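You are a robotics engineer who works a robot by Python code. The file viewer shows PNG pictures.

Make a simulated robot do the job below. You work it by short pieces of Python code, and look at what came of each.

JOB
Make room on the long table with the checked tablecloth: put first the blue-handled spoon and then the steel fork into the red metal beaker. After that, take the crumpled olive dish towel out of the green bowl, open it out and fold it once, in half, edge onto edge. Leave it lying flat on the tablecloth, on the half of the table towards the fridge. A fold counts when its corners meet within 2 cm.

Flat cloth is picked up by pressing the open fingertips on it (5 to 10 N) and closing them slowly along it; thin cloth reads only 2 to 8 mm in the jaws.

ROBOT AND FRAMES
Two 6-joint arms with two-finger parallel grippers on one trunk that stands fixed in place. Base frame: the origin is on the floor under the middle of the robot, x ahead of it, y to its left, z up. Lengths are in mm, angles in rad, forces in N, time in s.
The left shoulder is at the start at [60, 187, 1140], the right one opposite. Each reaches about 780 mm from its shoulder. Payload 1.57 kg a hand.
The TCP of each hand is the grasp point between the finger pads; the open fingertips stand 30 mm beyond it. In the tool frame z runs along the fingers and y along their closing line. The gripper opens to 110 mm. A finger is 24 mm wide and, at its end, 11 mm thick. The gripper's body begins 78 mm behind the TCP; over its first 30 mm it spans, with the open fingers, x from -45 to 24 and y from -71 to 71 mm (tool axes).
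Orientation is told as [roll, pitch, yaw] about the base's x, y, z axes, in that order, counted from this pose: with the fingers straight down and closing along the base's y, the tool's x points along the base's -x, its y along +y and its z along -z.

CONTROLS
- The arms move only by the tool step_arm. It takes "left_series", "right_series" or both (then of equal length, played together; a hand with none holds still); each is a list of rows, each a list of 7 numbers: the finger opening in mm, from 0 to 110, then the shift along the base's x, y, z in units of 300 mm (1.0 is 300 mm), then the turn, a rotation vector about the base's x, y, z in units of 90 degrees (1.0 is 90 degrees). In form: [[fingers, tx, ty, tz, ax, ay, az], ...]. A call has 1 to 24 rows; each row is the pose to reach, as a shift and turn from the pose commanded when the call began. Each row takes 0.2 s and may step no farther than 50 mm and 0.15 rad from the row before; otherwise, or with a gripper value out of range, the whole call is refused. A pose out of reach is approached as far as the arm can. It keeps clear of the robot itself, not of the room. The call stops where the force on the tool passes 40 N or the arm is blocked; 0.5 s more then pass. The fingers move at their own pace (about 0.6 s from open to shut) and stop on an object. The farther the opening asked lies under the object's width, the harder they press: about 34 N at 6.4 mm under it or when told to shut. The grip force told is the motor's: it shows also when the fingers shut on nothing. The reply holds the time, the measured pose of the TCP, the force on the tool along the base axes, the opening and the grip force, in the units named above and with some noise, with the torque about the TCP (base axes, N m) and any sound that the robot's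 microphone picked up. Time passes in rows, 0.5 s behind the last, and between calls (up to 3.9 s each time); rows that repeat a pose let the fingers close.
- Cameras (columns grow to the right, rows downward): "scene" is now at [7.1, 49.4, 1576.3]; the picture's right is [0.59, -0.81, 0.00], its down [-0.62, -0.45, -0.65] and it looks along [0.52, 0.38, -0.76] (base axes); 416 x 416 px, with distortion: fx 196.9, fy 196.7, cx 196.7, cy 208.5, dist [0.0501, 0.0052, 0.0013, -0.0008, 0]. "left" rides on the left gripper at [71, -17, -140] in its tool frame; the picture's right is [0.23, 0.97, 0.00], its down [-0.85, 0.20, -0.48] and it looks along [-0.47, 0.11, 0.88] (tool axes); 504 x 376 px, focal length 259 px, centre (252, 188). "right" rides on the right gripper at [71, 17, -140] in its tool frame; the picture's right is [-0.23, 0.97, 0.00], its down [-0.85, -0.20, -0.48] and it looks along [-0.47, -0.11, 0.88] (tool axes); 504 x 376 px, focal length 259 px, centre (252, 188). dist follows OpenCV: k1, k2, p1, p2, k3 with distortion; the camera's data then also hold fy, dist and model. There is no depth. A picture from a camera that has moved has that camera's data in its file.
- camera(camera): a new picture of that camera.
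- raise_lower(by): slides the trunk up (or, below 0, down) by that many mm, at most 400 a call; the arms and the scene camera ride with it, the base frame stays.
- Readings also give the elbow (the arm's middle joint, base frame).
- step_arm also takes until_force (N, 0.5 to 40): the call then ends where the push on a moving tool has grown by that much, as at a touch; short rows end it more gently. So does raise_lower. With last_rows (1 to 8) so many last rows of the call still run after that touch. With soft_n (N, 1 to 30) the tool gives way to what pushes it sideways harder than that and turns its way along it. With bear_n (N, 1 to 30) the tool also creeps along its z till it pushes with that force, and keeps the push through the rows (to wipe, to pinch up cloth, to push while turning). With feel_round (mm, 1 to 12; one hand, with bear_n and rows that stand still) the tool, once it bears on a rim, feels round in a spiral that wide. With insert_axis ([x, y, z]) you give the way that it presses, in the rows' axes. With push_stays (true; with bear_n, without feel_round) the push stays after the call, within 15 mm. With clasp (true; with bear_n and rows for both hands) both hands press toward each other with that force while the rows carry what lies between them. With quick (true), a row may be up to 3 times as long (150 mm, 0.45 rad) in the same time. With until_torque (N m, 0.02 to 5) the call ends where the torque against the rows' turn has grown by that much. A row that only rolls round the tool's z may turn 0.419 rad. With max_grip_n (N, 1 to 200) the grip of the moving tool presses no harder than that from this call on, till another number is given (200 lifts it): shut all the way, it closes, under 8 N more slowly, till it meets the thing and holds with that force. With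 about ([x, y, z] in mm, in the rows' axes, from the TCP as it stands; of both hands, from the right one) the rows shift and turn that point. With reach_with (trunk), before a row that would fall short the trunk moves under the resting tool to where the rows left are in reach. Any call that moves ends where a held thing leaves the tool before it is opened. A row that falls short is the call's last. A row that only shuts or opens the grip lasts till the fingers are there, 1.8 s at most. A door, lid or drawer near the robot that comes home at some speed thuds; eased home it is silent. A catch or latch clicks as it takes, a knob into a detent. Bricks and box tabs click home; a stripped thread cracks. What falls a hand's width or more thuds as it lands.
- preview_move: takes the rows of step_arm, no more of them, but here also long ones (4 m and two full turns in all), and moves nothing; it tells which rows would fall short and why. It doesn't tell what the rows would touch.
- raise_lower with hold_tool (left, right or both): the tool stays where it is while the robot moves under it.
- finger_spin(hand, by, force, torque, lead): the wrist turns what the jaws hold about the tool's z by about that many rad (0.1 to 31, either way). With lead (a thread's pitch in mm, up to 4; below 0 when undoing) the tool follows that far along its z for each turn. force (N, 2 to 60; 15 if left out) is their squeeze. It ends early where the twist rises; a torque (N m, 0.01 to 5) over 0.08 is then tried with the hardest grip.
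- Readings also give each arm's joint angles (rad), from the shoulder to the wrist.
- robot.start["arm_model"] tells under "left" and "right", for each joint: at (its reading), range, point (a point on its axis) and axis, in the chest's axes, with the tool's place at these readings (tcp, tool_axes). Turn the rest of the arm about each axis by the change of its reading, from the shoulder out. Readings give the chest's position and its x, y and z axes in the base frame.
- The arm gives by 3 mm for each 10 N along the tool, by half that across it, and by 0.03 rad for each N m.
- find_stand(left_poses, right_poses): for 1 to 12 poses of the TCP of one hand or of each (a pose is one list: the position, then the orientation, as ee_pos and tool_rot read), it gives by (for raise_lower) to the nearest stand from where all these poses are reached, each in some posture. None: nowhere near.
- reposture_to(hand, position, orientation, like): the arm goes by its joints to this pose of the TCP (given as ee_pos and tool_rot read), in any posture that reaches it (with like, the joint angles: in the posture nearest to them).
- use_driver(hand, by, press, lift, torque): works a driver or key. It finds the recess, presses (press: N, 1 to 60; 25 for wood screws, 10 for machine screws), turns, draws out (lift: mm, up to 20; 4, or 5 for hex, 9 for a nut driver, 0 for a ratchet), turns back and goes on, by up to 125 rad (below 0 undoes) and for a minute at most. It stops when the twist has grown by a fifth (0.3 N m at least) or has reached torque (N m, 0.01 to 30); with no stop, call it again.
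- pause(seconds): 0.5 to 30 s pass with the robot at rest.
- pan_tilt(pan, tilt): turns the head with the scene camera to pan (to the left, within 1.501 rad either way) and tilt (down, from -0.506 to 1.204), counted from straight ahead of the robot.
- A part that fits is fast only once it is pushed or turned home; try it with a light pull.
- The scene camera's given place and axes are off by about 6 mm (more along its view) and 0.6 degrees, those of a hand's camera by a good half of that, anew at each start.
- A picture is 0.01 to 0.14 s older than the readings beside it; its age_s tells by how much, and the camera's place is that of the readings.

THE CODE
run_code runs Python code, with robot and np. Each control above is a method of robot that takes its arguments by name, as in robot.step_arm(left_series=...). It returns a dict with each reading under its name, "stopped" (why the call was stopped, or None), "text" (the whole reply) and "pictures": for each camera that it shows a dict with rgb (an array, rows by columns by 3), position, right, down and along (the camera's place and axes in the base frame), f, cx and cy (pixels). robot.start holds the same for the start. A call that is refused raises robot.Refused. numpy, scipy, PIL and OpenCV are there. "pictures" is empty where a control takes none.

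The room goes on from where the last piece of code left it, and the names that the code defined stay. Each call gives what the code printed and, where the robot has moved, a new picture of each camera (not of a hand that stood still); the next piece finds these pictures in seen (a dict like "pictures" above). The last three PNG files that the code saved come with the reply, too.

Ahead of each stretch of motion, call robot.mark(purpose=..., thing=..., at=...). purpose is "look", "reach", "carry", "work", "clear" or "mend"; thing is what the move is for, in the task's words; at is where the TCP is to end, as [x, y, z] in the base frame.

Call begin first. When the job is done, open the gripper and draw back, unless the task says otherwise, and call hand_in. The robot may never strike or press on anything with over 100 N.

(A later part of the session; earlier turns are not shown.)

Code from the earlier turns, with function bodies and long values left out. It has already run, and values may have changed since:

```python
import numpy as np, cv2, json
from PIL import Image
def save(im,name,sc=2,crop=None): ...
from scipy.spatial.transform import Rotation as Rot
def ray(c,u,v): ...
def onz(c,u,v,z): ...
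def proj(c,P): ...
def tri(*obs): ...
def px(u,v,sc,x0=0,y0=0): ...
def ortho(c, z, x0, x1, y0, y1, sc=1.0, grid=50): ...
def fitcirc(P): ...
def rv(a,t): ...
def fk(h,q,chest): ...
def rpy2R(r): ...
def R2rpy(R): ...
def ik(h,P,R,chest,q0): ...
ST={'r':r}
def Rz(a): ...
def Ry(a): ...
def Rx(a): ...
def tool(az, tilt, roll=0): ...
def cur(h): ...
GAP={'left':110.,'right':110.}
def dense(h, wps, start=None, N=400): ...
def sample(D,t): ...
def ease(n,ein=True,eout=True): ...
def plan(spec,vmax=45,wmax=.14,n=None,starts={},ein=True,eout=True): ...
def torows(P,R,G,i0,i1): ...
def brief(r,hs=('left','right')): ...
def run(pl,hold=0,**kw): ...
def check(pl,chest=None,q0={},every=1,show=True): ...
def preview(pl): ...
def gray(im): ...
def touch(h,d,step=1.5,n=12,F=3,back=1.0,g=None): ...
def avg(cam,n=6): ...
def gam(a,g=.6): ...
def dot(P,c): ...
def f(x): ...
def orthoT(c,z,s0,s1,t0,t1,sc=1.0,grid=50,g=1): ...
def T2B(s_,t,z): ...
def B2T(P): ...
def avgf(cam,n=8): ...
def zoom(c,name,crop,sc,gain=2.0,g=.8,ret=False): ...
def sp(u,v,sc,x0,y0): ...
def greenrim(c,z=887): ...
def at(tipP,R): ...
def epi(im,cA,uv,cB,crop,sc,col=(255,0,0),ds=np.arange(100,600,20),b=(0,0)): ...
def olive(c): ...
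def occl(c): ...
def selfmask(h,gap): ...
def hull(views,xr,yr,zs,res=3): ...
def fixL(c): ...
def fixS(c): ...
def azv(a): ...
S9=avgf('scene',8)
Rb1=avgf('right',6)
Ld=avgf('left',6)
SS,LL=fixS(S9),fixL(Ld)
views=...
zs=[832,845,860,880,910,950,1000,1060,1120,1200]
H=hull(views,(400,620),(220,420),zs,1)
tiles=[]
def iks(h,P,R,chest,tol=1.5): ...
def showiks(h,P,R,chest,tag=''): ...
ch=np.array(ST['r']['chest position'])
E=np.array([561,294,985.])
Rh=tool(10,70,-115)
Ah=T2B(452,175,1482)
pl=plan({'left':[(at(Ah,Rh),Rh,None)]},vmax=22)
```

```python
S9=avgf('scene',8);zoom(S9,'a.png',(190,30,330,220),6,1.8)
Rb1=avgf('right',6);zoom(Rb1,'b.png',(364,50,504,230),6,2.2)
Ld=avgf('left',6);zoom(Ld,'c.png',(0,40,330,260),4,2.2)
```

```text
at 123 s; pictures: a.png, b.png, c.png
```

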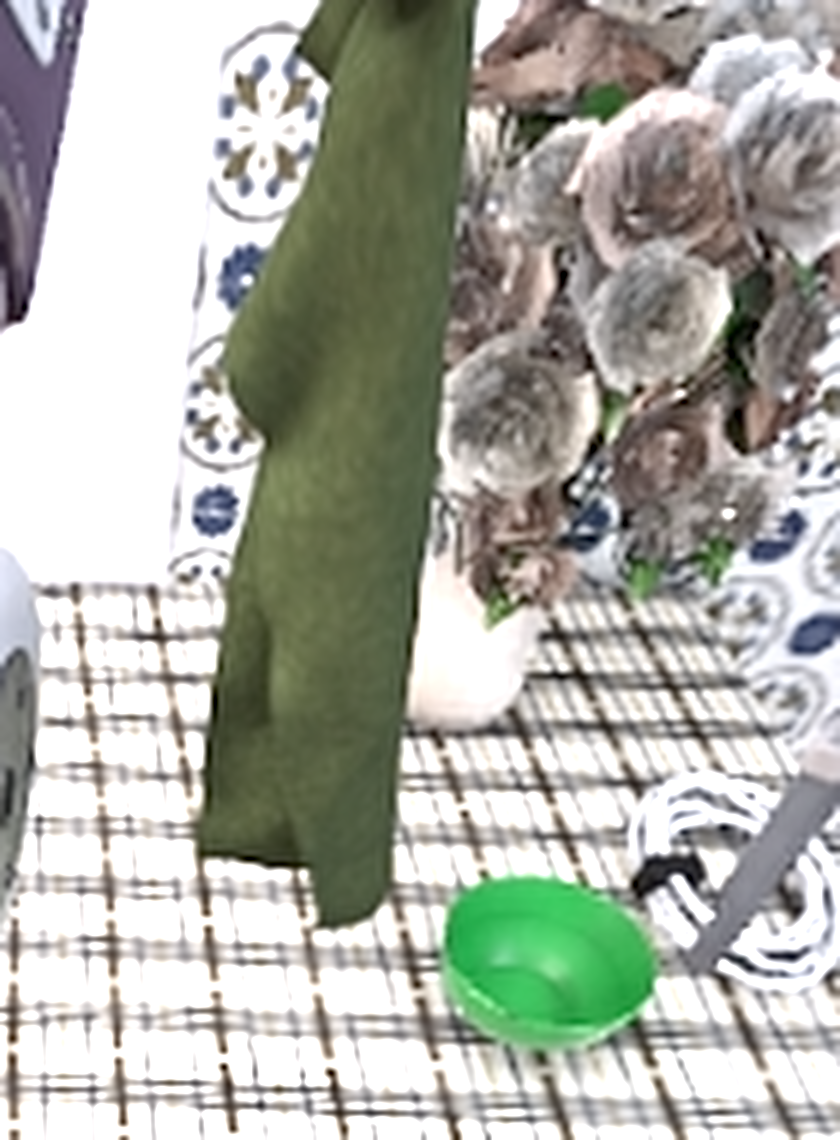

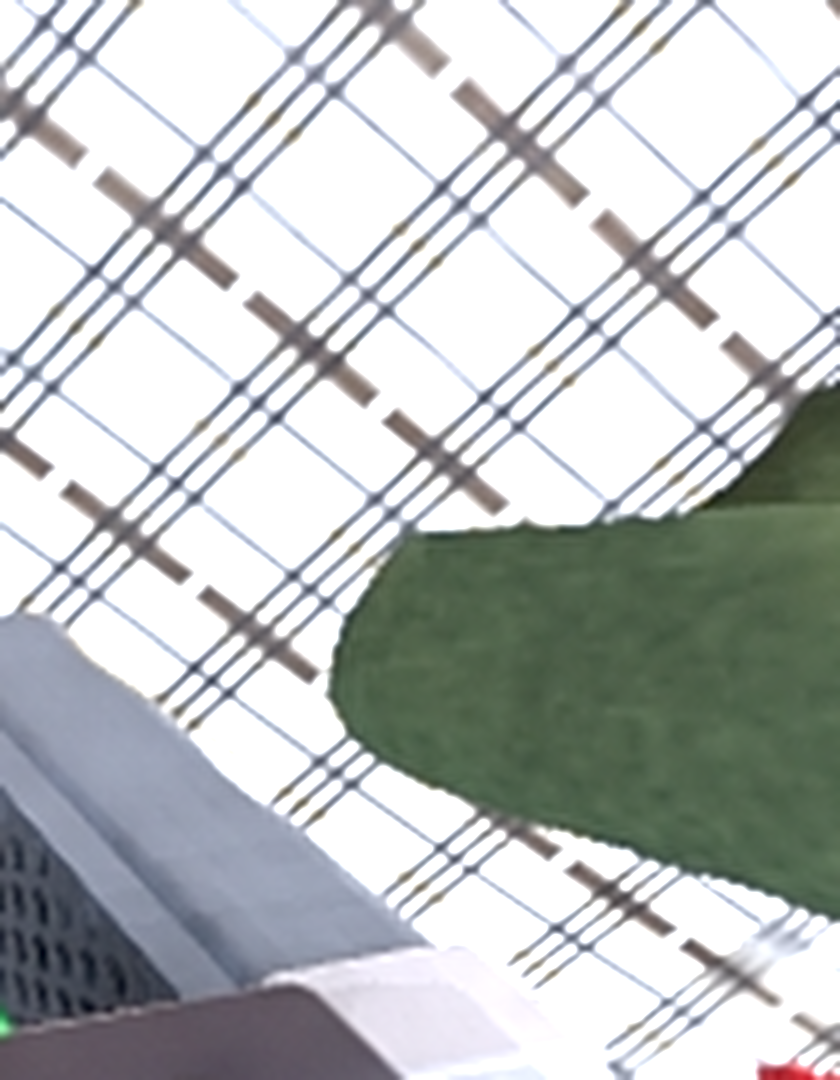

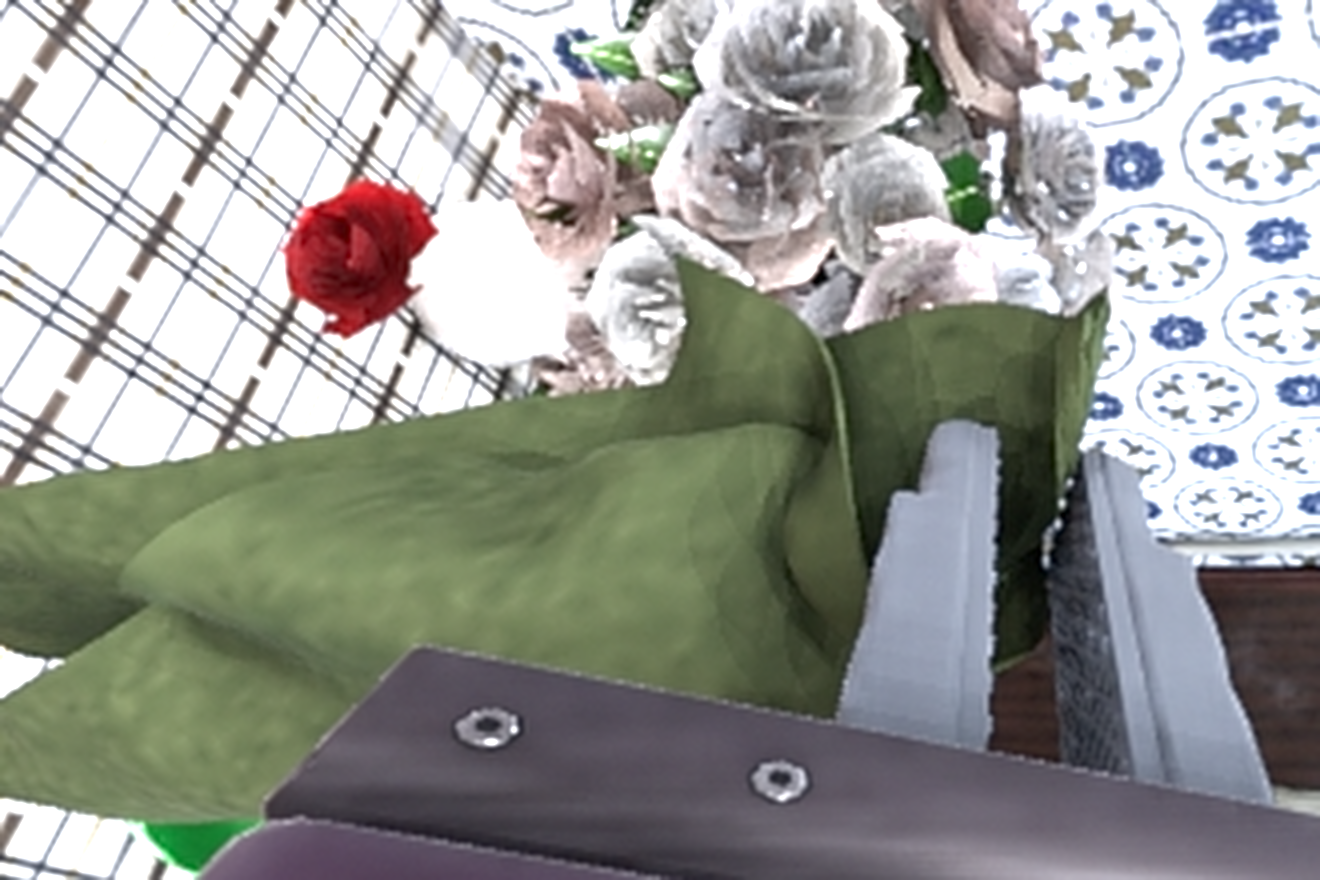

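```python
SS,LL=fixS(S9),fixL(Ld)
zoom(S9,'a.png',(215,140,270,195),18,2.2)
E,_=tri((SS,*px(320,928,6,190,30)),(Rb1,*px(415,533,6,364,50)));print('E',E,_)
for z in (E[2],E[2]+8):
    print('hem right cam',[onz(Rb1,*px(u,v,6,364,50),z)[:2].round() for u,v in [(415,533),(375,570),(345,620),(330,690),(350,735)]])
    print('hem scene',[onz(SS,*px(u,v,6,190,30),z)[:2].round() for u,v in [(320,928),(345,925),(370,917),(388,895)]])
    print('D',[onz(SS,*px(u,v,6,190,30),z+15)[:2].round() for u,v in [(200,855),(250,860),(305,868)]],[onz(Rb1,*px(u,v,6,364,50),z+15)[:2].round() for u,v in [(810,385),(760,460),(700,505)]])
```

```text
E [536.1 288.7 958.4] [1.2, 1.2]
hem right cam [array([537., 290.]), array([546., 280.]), array([560., 273.]), array([582., 270.]), array([599., 277.])]
hem scene [array([535., 288.]), array([549., 277.]), array([567., 268.]), array([593., 271.])]
D [array([521., 384.]), array([541., 355.]), array([561., 322.])] [array([511., 377.]), array([530., 368.]), array([539., 355.])]
hem right cam [array([533., 285.]), array([542., 275.]), array([556., 268.]), array([577., 265.]), array([594., 272.])]
hem scene [array([528., 285.]), array([542., 274.]), array([560., 265.]), array([585., 268.])]
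D [array([514., 380.]), array([534., 351.]), array([554., 319.])] [array([508., 370.]), array([526., 362.]), array([535., 349.])]
at 123 s; pictures: a.png
```

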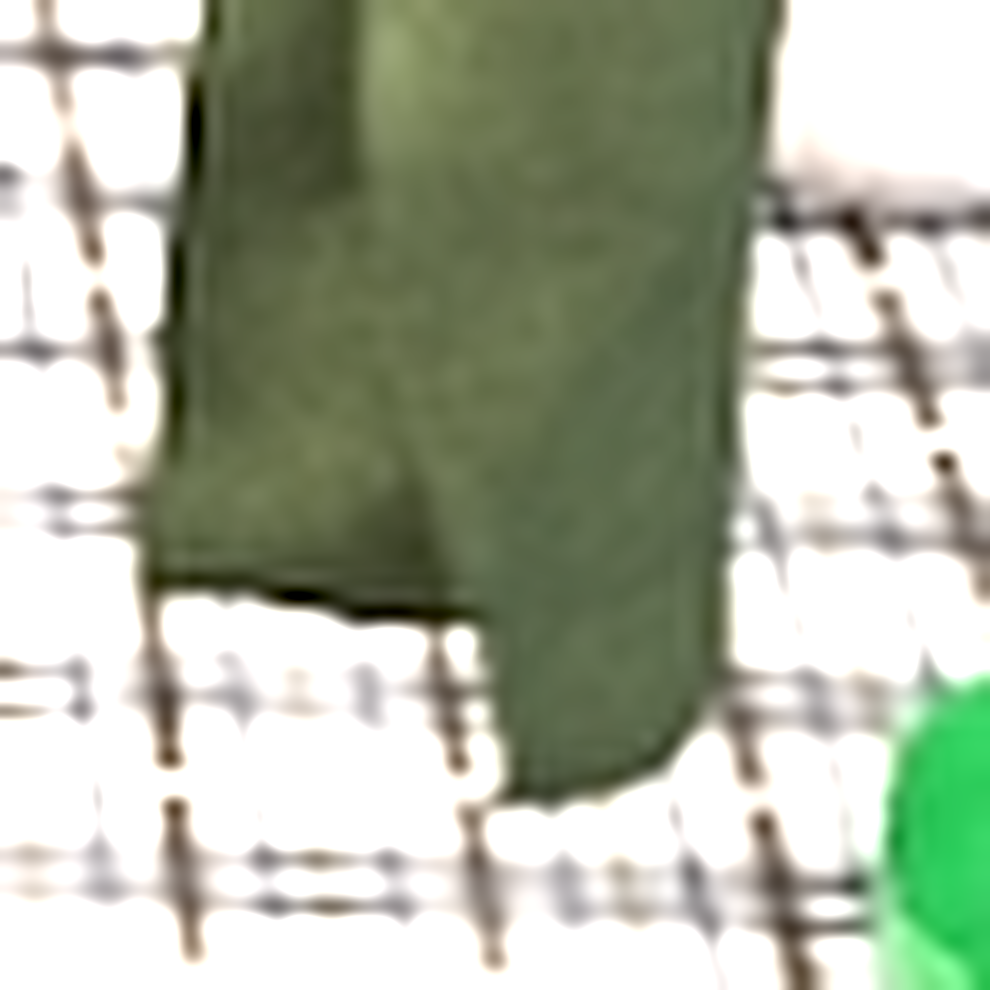

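```python
ch=np.array(ST['r']['chest position'])
Rl=tool(58,78,-115);Al=np.array([525,305,1464.]);showiks('left',at(Al,Rl),Rl,ch,'left')
Ee=np.array([587,269,945.]);Rr=tool(22,68,0);Pr=at(Ee-115*Rr[:,2],Rr)
showiks('right',Pr,Rr,ch,'pre');showiks('right',at(Ee+20*Rr[:,2],Rr),Rr,ch,'grasp')
qR=[q for q in iks('right',Pr,Rr,ch) if q[5]<0][0];q0=np.array(ST['r']['right_joint angles'])
def jplan(h,q1,n,g1,q0=None,t=None):
    q0=np.array(ST['r'][h+'_joint angles']) if q0 is None else q0;t=ease(n) if t is None else t
    F=[fk(h,q0+(q1-q0)*u,ch) for u in t];P=np.array([f[0] for f in F]);R=np.array([f[1] for f in F])
    return P,R,GAP[h]+(g1-GAP[h])*t,[f[2] for f in F]
P,R,G,pts=jplan('right',qR,20,50)
print(np.linalg.norm(np.diff(P,axis=0),axis=1).max(),Rot.from_matrix(R[1:]@R[:-1].transpose(0,2,1)).magnitude().max())
for i in range(0,21,2): print(i,(P[i]+30*R[i][:,2]).round(),pts[i][3].round(),pts[i][5].round())
```

```text
left [[-0.32, 0.3, 0.92, -1.29, 1.42, -0.83]]
pre [[-1.03, 0.86, 1.84, 0.83, -0.85, -0.35], [-1.03, 0.86, 1.84, -2.31, 0.85, 2.79]]
grasp [[-0.87, 1.26, 1.11, 0.93, -0.57, -0.65], [-0.87, 1.26, 1.11, -2.21, 0.57, 2.49]]
42.2364036994012 0.11446487536889735
0 [ 405.    3. 1219.] [ 210. -105. 1371.] [ 405.    3. 1492.]
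2 [ 422.   42. 1197.] [ 211.  -98. 1368.] [ 411.   21. 1469.]
4 [ 444.  117. 1159.] [ 212.  -85. 1361.] [ 416.   53. 1423.]
6 [ 455.  187. 1126.] [ 213.  -71. 1355.] [ 413.   82. 1375.]
8 [ 462.  244. 1097.] [ 211.  -58. 1347.] [ 403.  107. 1326.]
10 [ 468.  285. 1071.] [ 209.  -44. 1340.] [ 386.  127. 1277.]
12 [ 475.  307. 1045.] [ 205.  -30. 1332.] [ 363.  140. 1230.]
14 [ 482.  308. 1021.] [ 200.  -17. 1324.] [ 335.  147. 1185.]
16 [ 488.  289. 1001.] [ 194.   -4. 1316.] [ 304.  147. 1144.]
18 [490. 253. 989.] [ 187.    9. 1307.] [ 271.  140. 1108.]
20 [488. 229. 988.] [ 182.   16. 1303.] [ 253.  134. 1090.]
at 123 s; pictures: none, as the robot has not moved
```

```python
def sm(u): u=np.clip(u,0,1);return u*u*(3-2*u)
n=24;u=np.linspace(0,1,n+1)
W=np.stack([sm(u)**1.4,sm(u),u*0,sm(u*1.15),sm((u-.45)/.55),sm(u*1.08),sm(u)],1)
Q=q0+(qR-q0)*W
F=[fk('right',q,ch) for q in Q];P=np.array([f[0] for f in F]);R=np.array([f[1] for f in F])
P+= (cur('right')[0]-P[0])*(1-u)[:,None]
plR=(P,R,110+(50-110)*sm(u*1.5))
DL=dense('left',[(at(Al,Rl),Rl,None)]);plL=sample(DL,sm((u-.3)/.7))
def steps(v): return np.linalg.norm(np.diff(v[0],axis=0),axis=1).max().round(1),Rot.from_matrix(v[1][1:]@v[1][:-1].transpose(0,2,1)).magnitude().max().round(3)
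print(steps(plR),steps(plL))
def chain(h,q,ch):
    p,R,pts=fk(h,q,ch);K=[pts[1],pts[3],pts[4],pts[5],p-60*R[:,2]]
    return np.concatenate([np.linspace(K[i],K[i+1],8) for i in range(4)])
ql=np.array(ST['r']['left_joint angles'])
for i in range(0,n+1,2):
    ql,e=ik('left',plL[0][i],plL[1][i],ch,ql)
    a,b=chain('left',ql,ch),chain('right',Q[i],ch)
    print(i,(P[i]+30*R[i][:,2]).round(),Q[i][[4,5]].round(2),'arm gap',np.linalg.norm(a[:,None]-b[None],axis=2).min().round(),'L',ql[[0,1,3,4,5,6]].round(2),round(e,1))
pl={'left':plL,'right':plR};preview(pl)
```

```text
(np.float64(33.1), np.float64(0.116)) (np.float64(7.0), np.float64(0.076))
0 [ 406.    5. 1215.] [0.   1.93] arm gap 330.0 L [ 0.55  0.02  1.05  0.45  0.92 -2.42] 0.0
2 [ 417.   12. 1207.] [0.   1.87] arm gap 329.0 L [ 0.55  0.02  1.05  0.45  0.92 -2.42] 0.0
4 [ 445.   33. 1182.] [0.  1.7] arm gap 327.0 L [ 0.55  0.02  1.05  0.45  0.92 -2.42] 0.0
6 [ 479.   67. 1146.] [0.   1.43] arm gap 321.0 L [ 0.55  0.02  1.05  0.45  0.92 -2.42] 0.0
8 [ 511.  111. 1105.] [0.   1.11] arm gap 311.0 L [ 0.54  0.02  1.05  0.44  0.92 -2.41] 0.0
10 [ 529.  162. 1066.] [0.   0.75] arm gap 297.0 L [ 0.47 -0.01  1.11  0.3   0.85 -2.29] 0.0
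12 [ 529.  213. 1033.] [0.02 0.37] arm gap 281.0 L [ 0.33 -0.05  1.18 -0.01  0.76 -2.  ] 0.0
14 [ 512.  257. 1013.] [0.12 0.01] arm gap 262.0 L [ 0.15 -0.06  1.23 -0.46  0.77 -1.57] 0.0
16 [ 499.  275. 1002.] [ 0.29 -0.32] arm gap 235.0 L [-0.04 -0.01  1.23 -0.85  0.91 -1.2 ] 0.0
18 [494. 267. 997.] [ 0.47 -0.59] arm gap 204.0 L [-0.17  0.07  1.17 -1.08  1.1  -0.98] 0.0
20 [494. 247. 996.] [ 0.65 -0.78] arm gap 173.0 L [-0.26  0.18  1.07 -1.2   1.27 -0.87] 0.0
22 [492. 234. 995.] [ 0.78 -0.85] arm gap 150.0 L [-0.31  0.26  0.97 -1.27  1.38 -0.84] 0.0
24 [488. 229. 988.] [ 0.83 -0.85] arm gap 140.0 L [-0.32  0.3   0.92 -1.29  1.42 -0.83] 0.0
every row is in reach
at 123 s; pictures: scene
```

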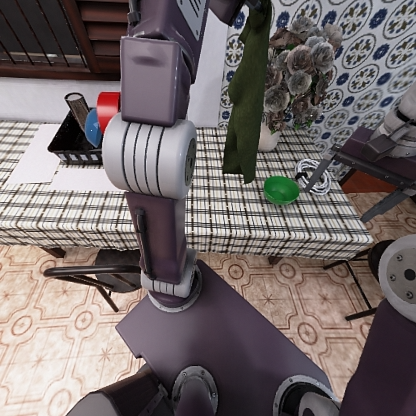

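```python
Rl=tool(56,78,-115);Al=np.array([528,320,1464.])
Ee=np.array([589,282,945.]);Rr=tool(28,68,0);Pr=at(Ee-118*Rr[:,2],Rr)
qR=[q for q in iks('right',Pr,Rr,ch) if q[5]<0][0];print(qR.round(2))
W=np.stack([sm(u)**1.6,sm(u),u*0,sm(u*1.4),sm((u-.4)/.6),sm(u*1.05),sm(u)],1)
Q=q0+(qR-q0)*W
F=[fk('right',q,ch) for q in Q];P=np.array([f[0] for f in F]);R=np.array([f[1] for f in F])
P+= (cur('right')[0]-P[0])*(1-u)[:,None]
plR=(P,R,110+(50-110)*sm(u*1.5))
DL=dense('left',[(at(Al,Rl),Rl,None)]);plL=sample(DL,sm((u-.15)/.85))
ql=np.array(ST['r']['left_joint angles']);gaps=[];near=[]
for i in range(0,n+1,2):
    ql,e=ik('left',plL[0][i],plL[1][i],ch,ql);a,b=chain('left',ql,ch),chain('right',Q[i],ch)
    gaps.append(np.linalg.norm(a[:,None]-b[None],axis=2).min().round());near.append((P[i]+30*R[i][:,2]).round())
print(steps(plR),steps(plL),gaps,near[4:])
pl={'left':plL,'right':plR};preview(pl)
if min(gaps)>150 and max(np.array(near)[7:,0])<505:
    robot.mark(purpose='reach',thing='lowest corner of the olive dish towel',at=list(at(Ee+20*Rr[:,2],Rr)))
    r=run(pl)
```

```text
[-0.96  0.83  0.    1.9   0.61 -0.83 -0.25]
(np.float64(34.8), np.float64(0.111)) (np.float64(4.7), np.float64(0.06)) [np.float64(330.0), np.float64(330.0), np.float64(328.0), np.float64(323.0), np.float64(316.0), np.float64(305.0), np.float64(291.0), np.float64(272.0), np.float64(247.0), np.float64(219.0), np.float64(194.0), np.float64(175.0), np.float64(168.0)] [array([ 470.,   69., 1052.]), array([474.,  97., 990.]), array([465., 131., 942.]), array([457., 165., 917.]), array([462., 194., 920.]), array([481., 220., 950.]), array([493., 231., 978.]), array([495., 231., 991.]), array([492., 231., 989.])]
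every row is in reach
t 129.1 stopped: None
  left [511.1, 294.5, 1470.4] [1.34, 0.429, -0.688] F [0.4, 0.5, -1.0] gap 13.7 grip 24.4 q [-0.281, 0.253, 0.0, 0.986, -1.265, 1.353, -0.838]
  right [467.0, 216.9, 1002.7] [0.006, -1.184, 0.483] F [0.2, -0.6, -0.4] gap 49.9 grip 0.0 q [-0.962, 0.817, 0.0, 1.913, 0.609, -0.831, -0.248]
   left joints allow a turn about the tool's z of: [2.094, -3.84] | right joints allow a turn about the tool's z of: [3.142, -2.618] | chest position: [1.1, 0.9, 1140.3]
at 129 s; pictures: scene, right, left
```

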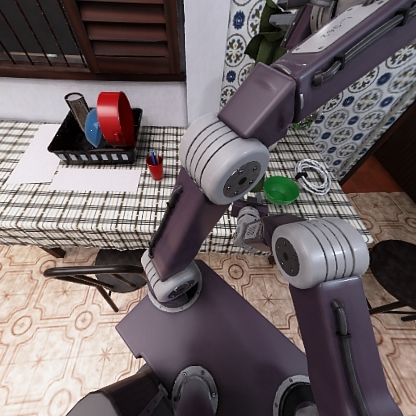

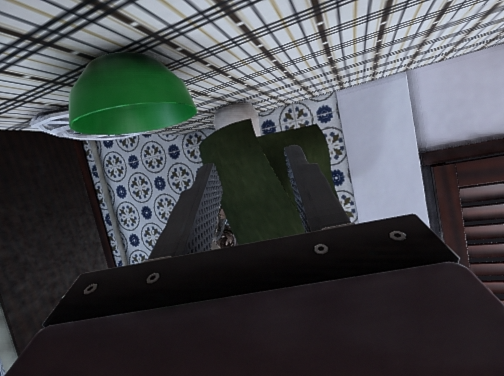

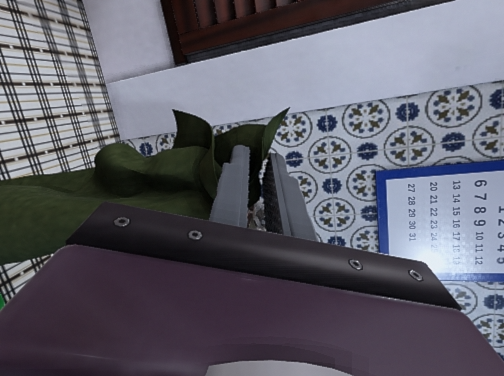

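```python
Rc=avgf('right',12);zoom(Rc,'a.png',(170,90,370,260),6,3.2)
S9=avgf('scene',6);zoom(S9,'b.png',(215,120,315,230),9,2.0)
p,R,_=cur('right');print(p,R.round(2),Rc['position'])
print('pred E',(proj(Rc,Ee)[0]-[170,90]+.5)*6)
print('tips',[((proj(Rc,p+R@np.array([x,y,30]))[0]-[170,90]+.5)*6).round() for x in (12,-12) for y in(-25,25)])
```

```text
[ 467.   216.9 1002.7] [[-0.33 -0.47  0.82]
 [-0.18  0.88  0.44]
 [-0.93  0.   -0.38]] [320.3 157.6 987.4]
pred E [499.82683254 195.50955822]
tips [array([273., 416.]), array([693., 323.]), array([330., 591.]), array([727., 508.])]
at 131 s; pictures: a.png, b.png
```

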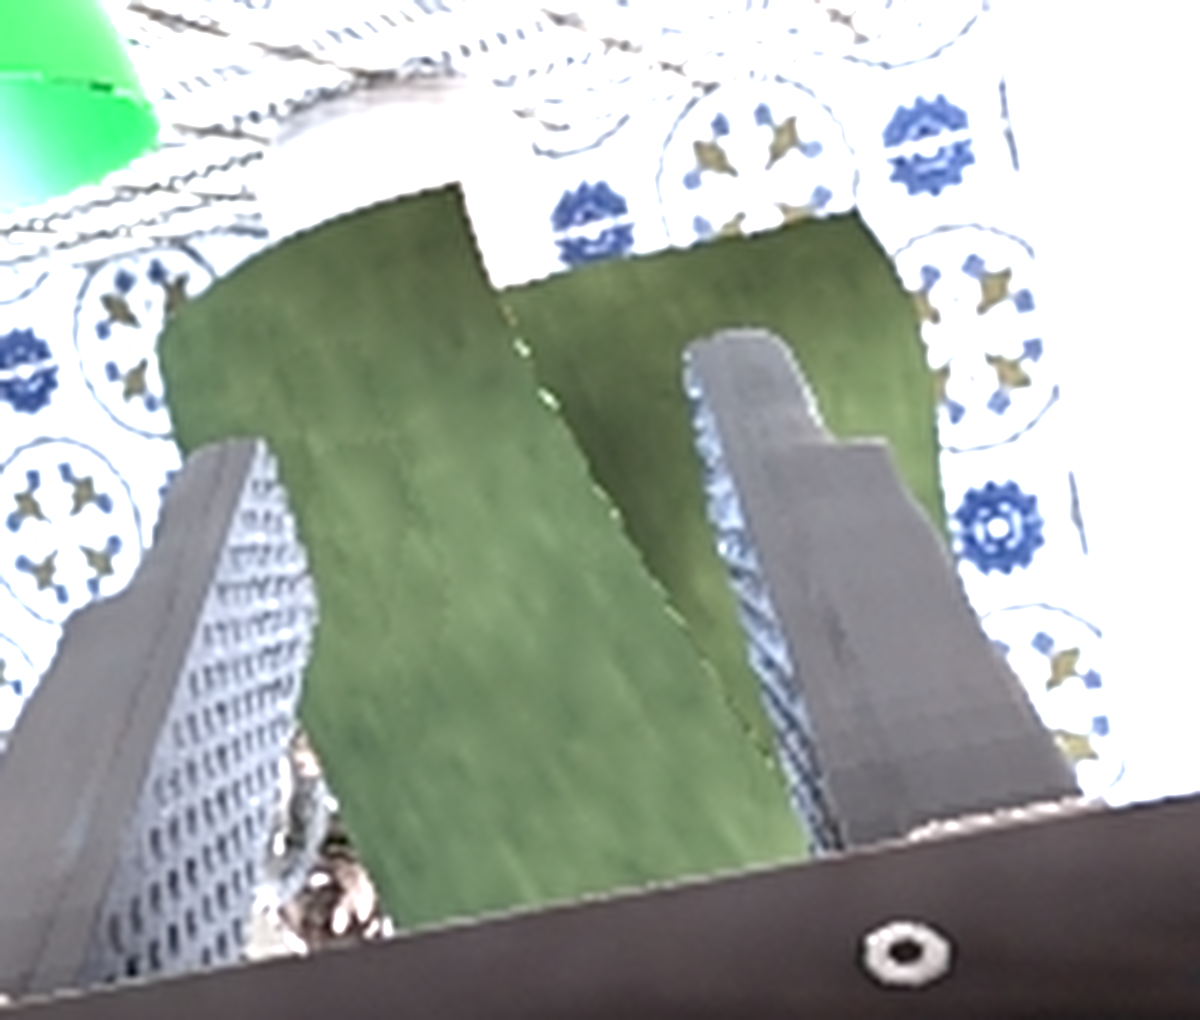

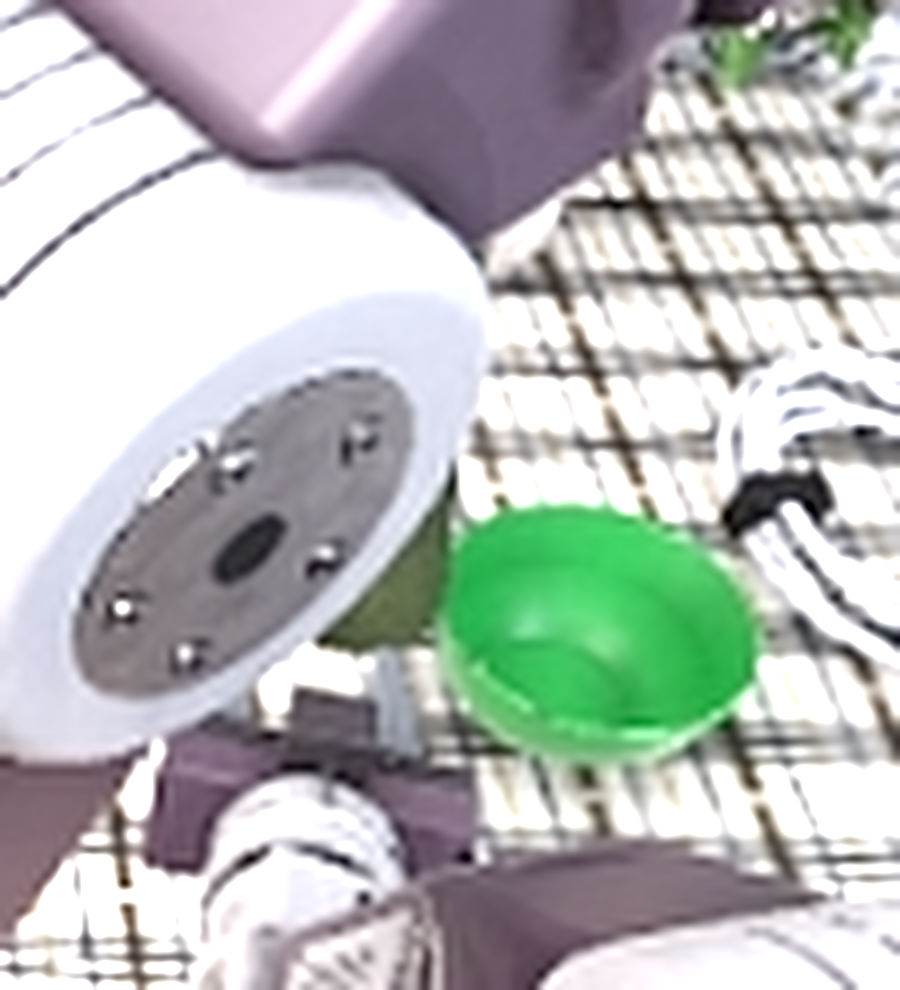

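```python
def fixR(c):
    c=dict(c);c['cx']=c['cx']-1.0;c['cy']=c['cy']+3.0;return c
SS,RR=fixS(S9),fixR(Rc)
S9=avgf('scene',14);SS=fixS(S9)
crop=(240,168,275,200);sc=28
im=zoom(S9,'',crop,sc,2.0,ret=True).copy()
cols=[(255,0,0),(255,0,255),(0,0,255),(0,255,255),(255,128,0)]
hem=[(458,183),(390,200),(300,235),(220,280),(162,340)]
for (u_,v_),c_ in zip(hem,cols):
    epi(im,RR,px(u_,v_,6,170,90),SS,crop,sc,c_,ds=np.arange(240,380,10))
    o,d=ray(RR,*px(u_,v_,6,170,90));print([(o+k*d).round() for k in (260,280,300,320)])
Image.fromarray(im).save('a.png')
```

```text
[array([555., 261., 945.]), array([573., 269., 942.]), array([591., 277., 938.]), array([609., 285., 935.])]
[array([559., 251., 945.]), array([578., 258., 942.]), array([596., 265., 939.]), array([614., 272., 935.])]
[array([565., 236., 947.]), array([584., 242., 944.]), array([602., 249., 941.]), array([621., 255., 938.])]
[array([569., 223., 952.]), array([589., 228., 949.]), array([608., 233., 946.]), array([627., 238., 944.])]
[array([573., 212., 959.]), array([592., 216., 957.]), array([612., 221., 955.]), array([631., 225., 953.])]
at 131 s; pictures: a.png
```

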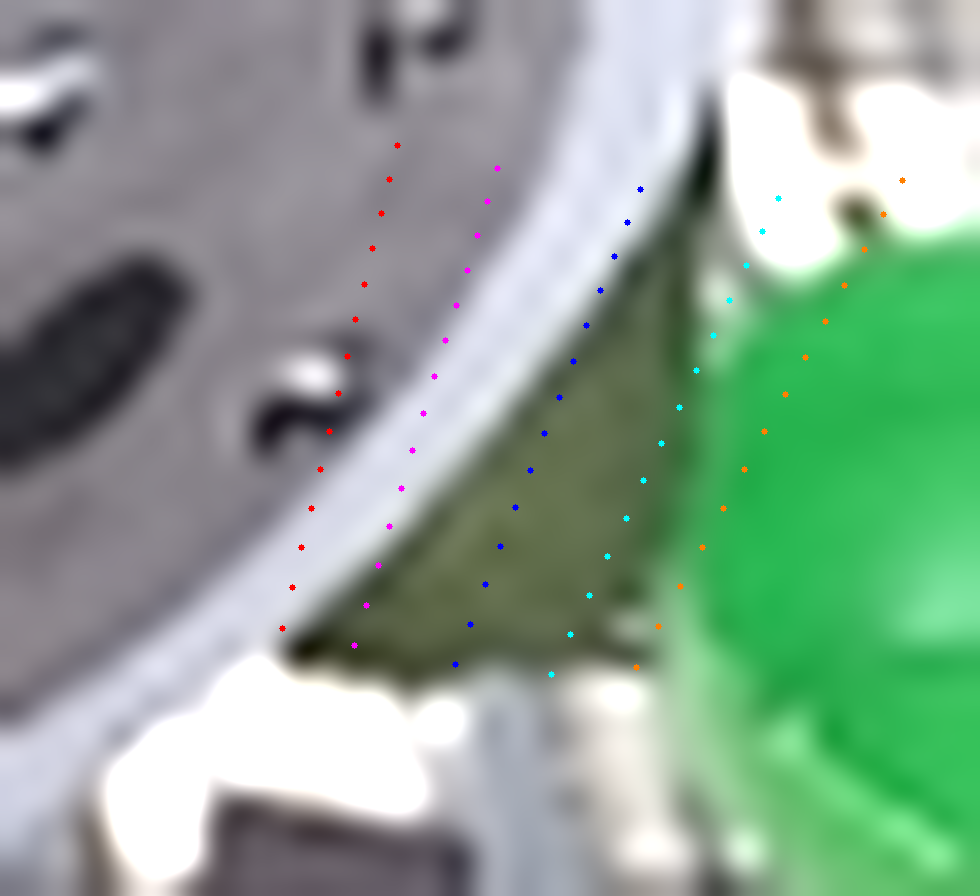

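```python
Le0=avgf('left',3)
r=robot.pause(seconds=3);ST['r']=r
Rc2=avgf('right',6);Le=avgf('left',6)
Image.fromarray(np.hstack([zoom(Rc,'',(170,90,370,260),3,2.6,ret=True),zoom(Rc2,'',(170,90,370,260),3,2.6,ret=True)])).save('a.png')
Image.fromarray(np.vstack([zoom(Ld,'',(0,80,330,260),3,2.2,ret=True),zoom(Le,'',(0,80,330,260),3,2.2,ret=True)])).save('b.png')
S9=avgf('scene',6);zoom(S9,'c.png',(225,0,335,90),9,2.4)
```

```text
at 134 s; pictures: scene, a.png, b.png, c.png
```

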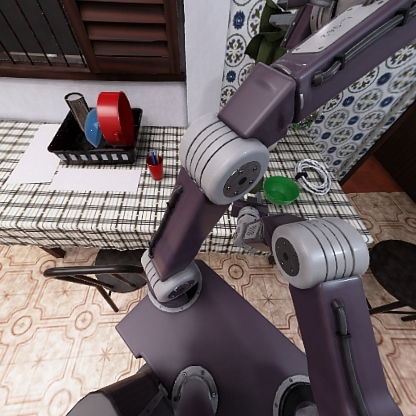

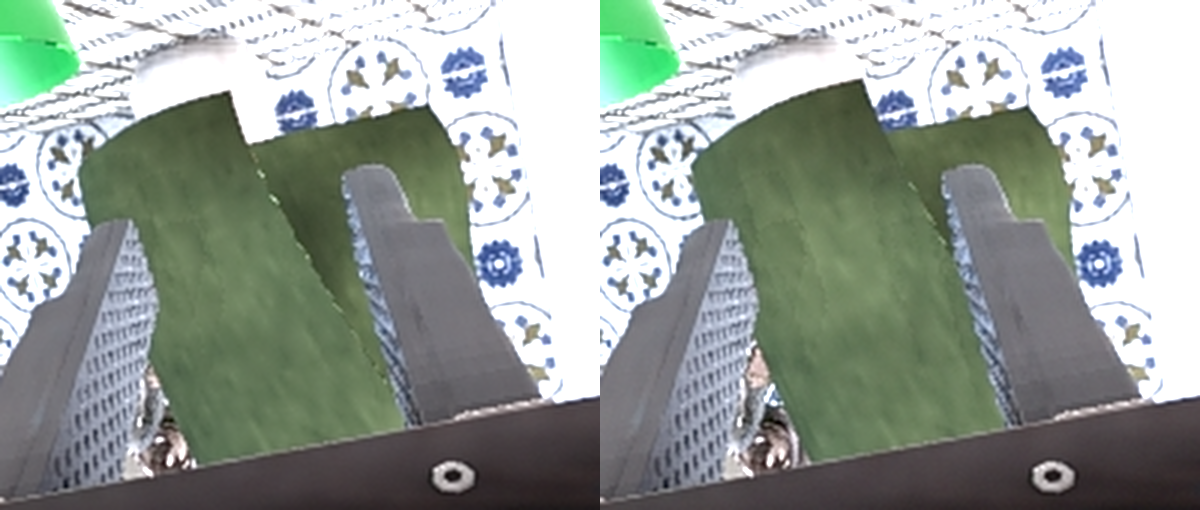

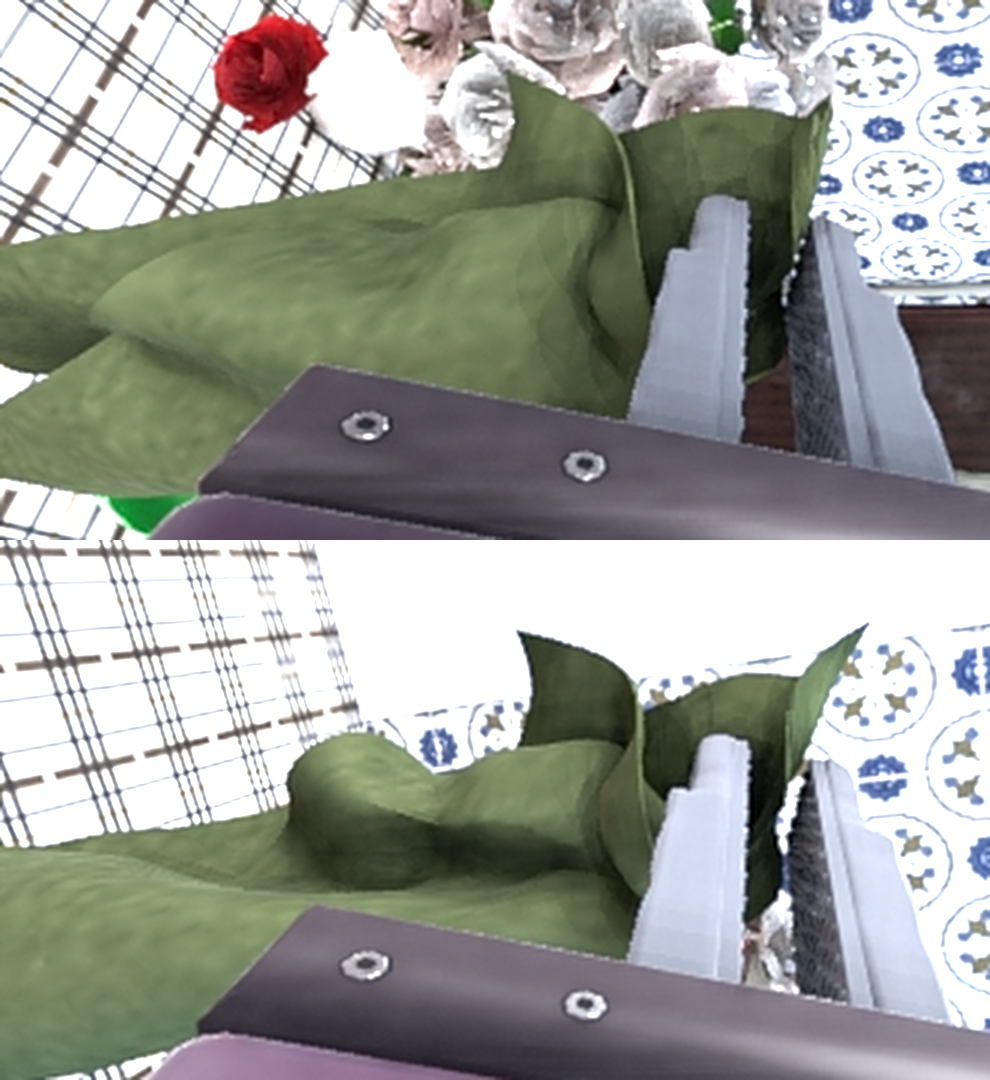

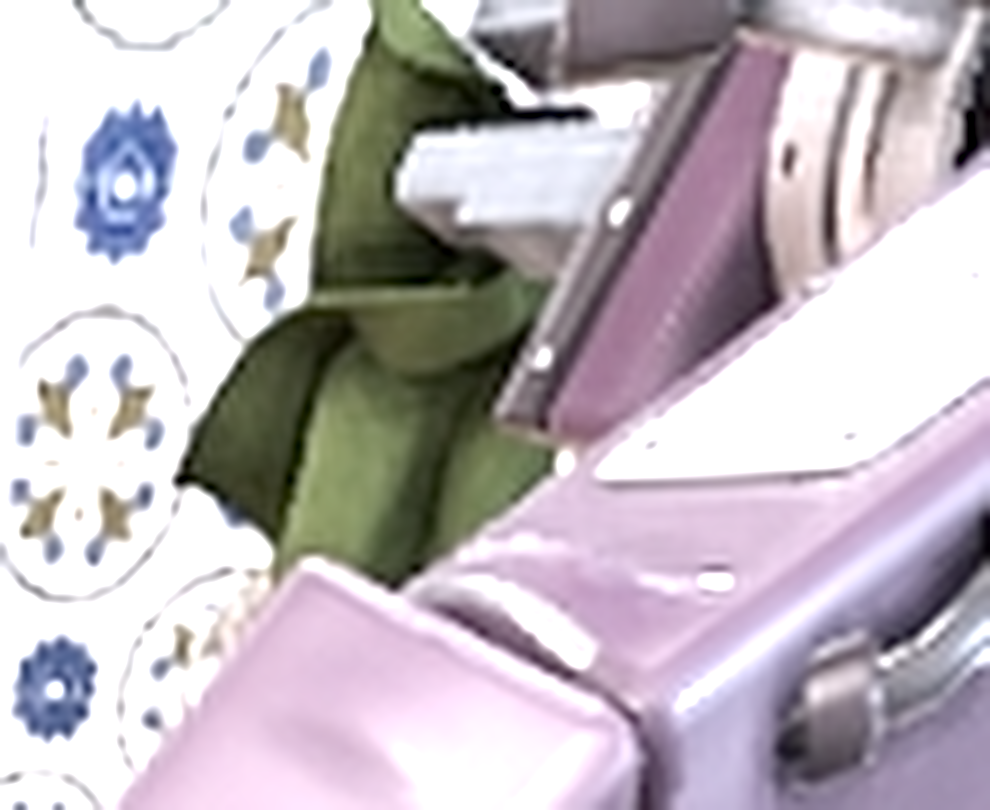

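```python
Rc=avgf('right',10);S9=avgf('scene',14);SS,RR=fixS(S9),fixR(Rc)
zoom(Rc,'b.png',(170,90,370,260),6,2.8)
crop=(240,168,275,200);sc=28
im=zoom(S9,'',crop,sc,2.0,ret=True).copy()
hem=[(524,158),(430,180),(330,215),(250,260),(186,320)]
for (u_,v_),c_ in zip(hem,cols):
    epi(im,RR,px(u_,v_,6,170,90),SS,crop,sc,c_,ds=np.arange(200,300,10))
    o,d=ray(RR,*px(u_,v_,6,170,90));print([(o+k*d).round() for k in (220,230,240,250)])
p,R,_=cur('right')
for y in (-30,30):
    u_=(proj(SS,p+R@np.array([-12,y,30]))[0]-crop[:2]+.5)*sc;cv2.circle(im,tuple(u_.astype(int)),7,(255,255,0),-1)
Image.fromarray(im).save('a.png')
```

```text
[array([515., 254., 950.]), array([523., 258., 948.]), array([532., 263., 947.]), array([541., 267., 945.])]
[array([520., 242., 950.]), array([529., 246., 948.]), array([538., 250., 947.]), array([547., 253., 945.])]
[array([525., 229., 952.]), array([535., 232., 950.]), array([544., 235., 949.]), array([553., 238., 947.])]
[array([530., 217., 955.]), array([539., 220., 954.]), array([549., 223., 953.]), array([558., 225., 951.])]
[array([533., 208., 962.]), array([543., 210., 960.]), array([552., 212., 959.]), array([562., 214., 958.])]
at 134 s; pictures: b.png, a.png
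```

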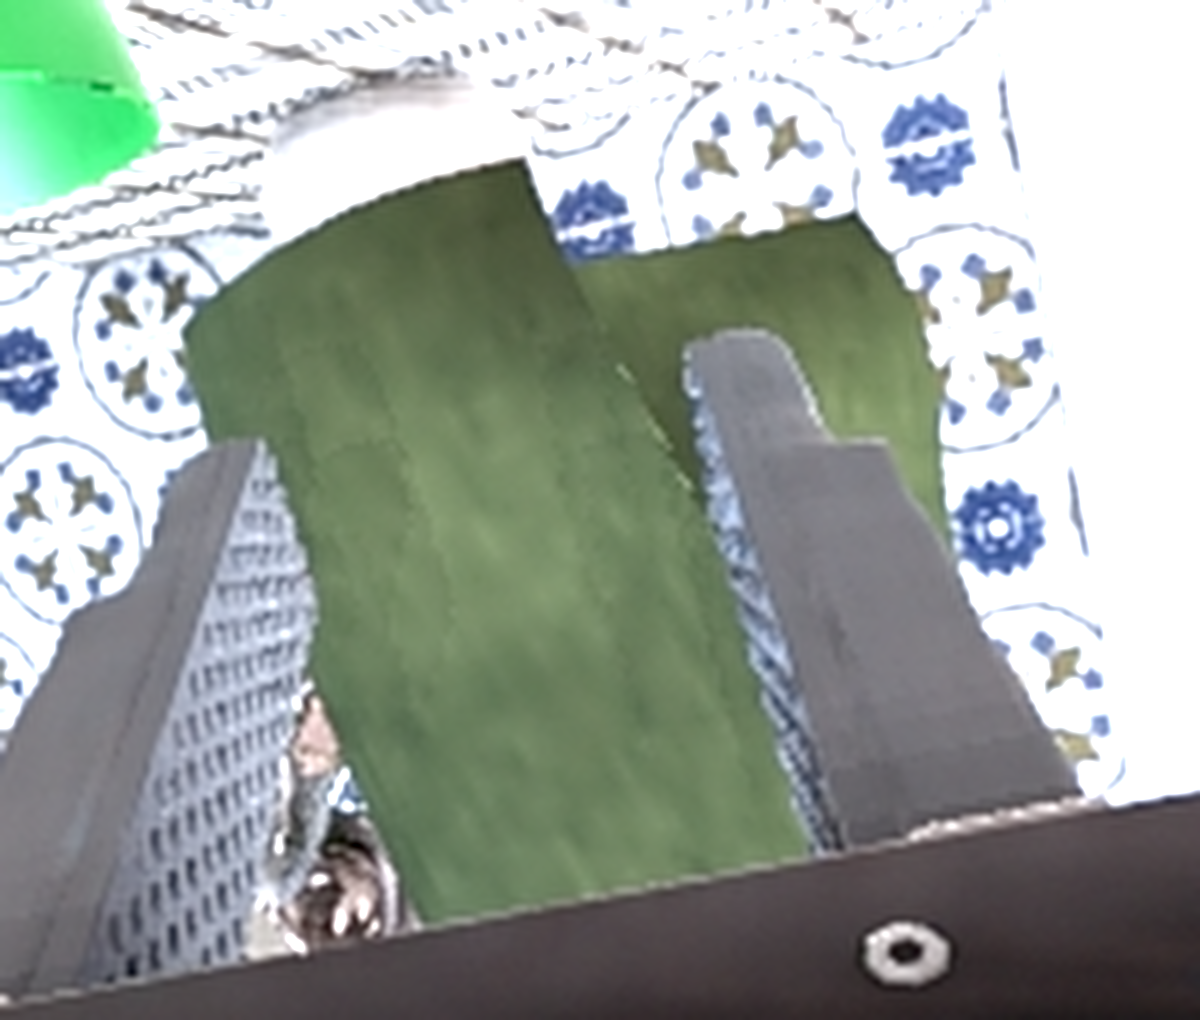

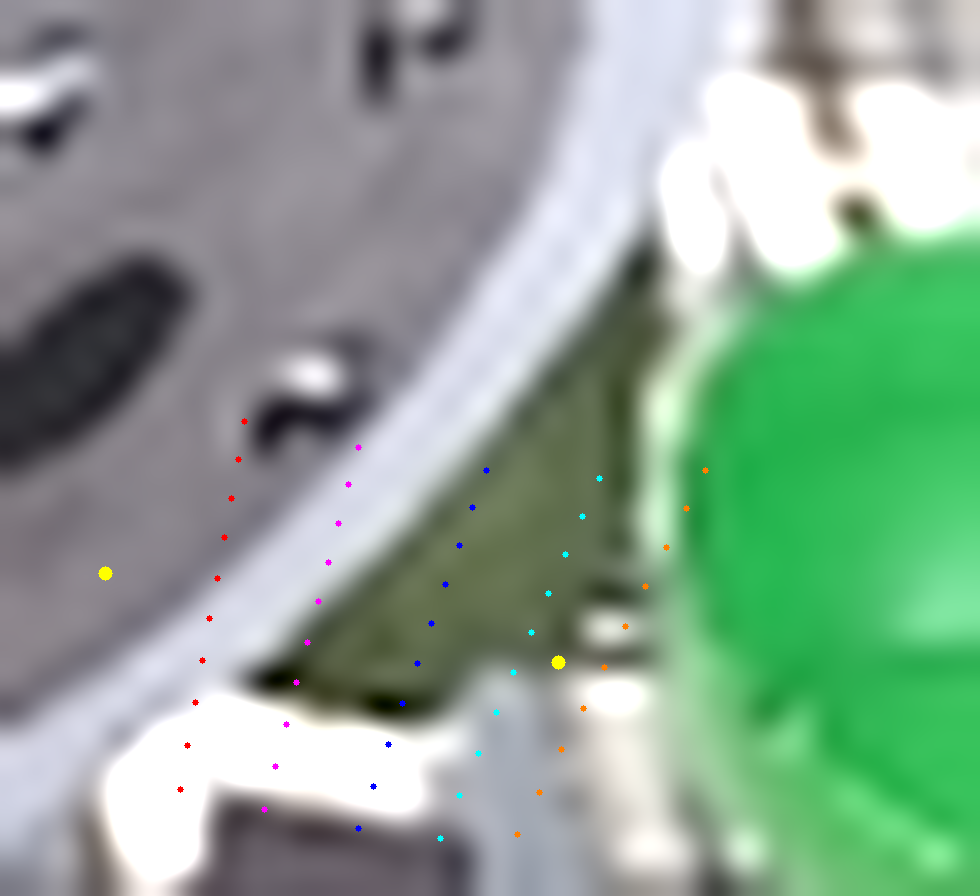

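```python
E=np.array([522,258,948.]);Rr=tool(21,68,0);fw=azv(21);lf=azv(111)
c0=E-13*lf+[0,0,12]
pl=plan({'right':[(at(c0-16*fw+[0,0,3],Rr),Rr,44),(at(c0+38*fw,Rr),None,None)]},vmax=12)
q=check(pl,every=20)
ql=np.array(ST['r']['left_joint angles']);print(np.linalg.norm(chain('left',ql,ch)[:,None]-chain('right',q['right'],ch)[None],axis=2).min());preview(pl)
robot.mark(purpose='reach',thing='lowest corner of the olive dish towel',at=list(pl['right'][0][-1]))
r=run(pl)
```

```text
right 0 [ 467.  217. 1003.] [-0.96  0.82  1.9   0.61 -0.82 -0.25] err 0.0 elb [ 193.    3. 1311.] wr [ 268.  111. 1094.]
right 11 [536. 250. 971.] [-0.93  1.09  1.42  0.88 -0.7  -0.52] err 0.0 elb [ 220.   27. 1244.] wr [ 326.  169. 1062.]
182.58652770542767
every row is in reach
t 136.7 stopped: None
  right [536.1, 248.8, 969.3] [-0.018, -1.185, 0.379] F [0.1, -0.6, -0.2] gap 43.8 grip 0.1 q [-0.932, 1.08, 0.0, 1.429, 0.888, -0.703, -0.524]
   right joints allow a turn about the tool's z of: [3.491, -2.443] | chest position: [1.3, 1.1, 1140.3]
at 137 s; pictures: scene, right
```

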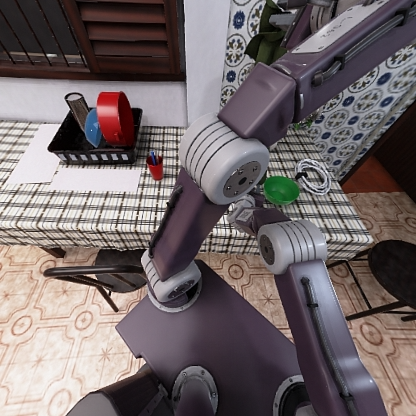

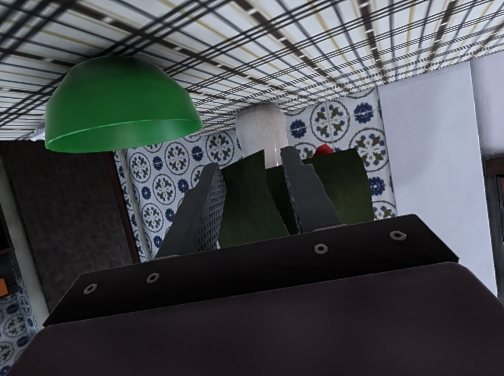

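```python
Rc=avgf('right',8);S9=avgf('scene',10);SS,RR=fixS(S9),fixR(Rc)
zoom(Rc,'b.png',(150,80,380,260),5,2.8)
zoom(S9,'a.png',(240,160,285,200),22,2.0)
```

```text
at 137 s; pictures: b.png, a.png
```

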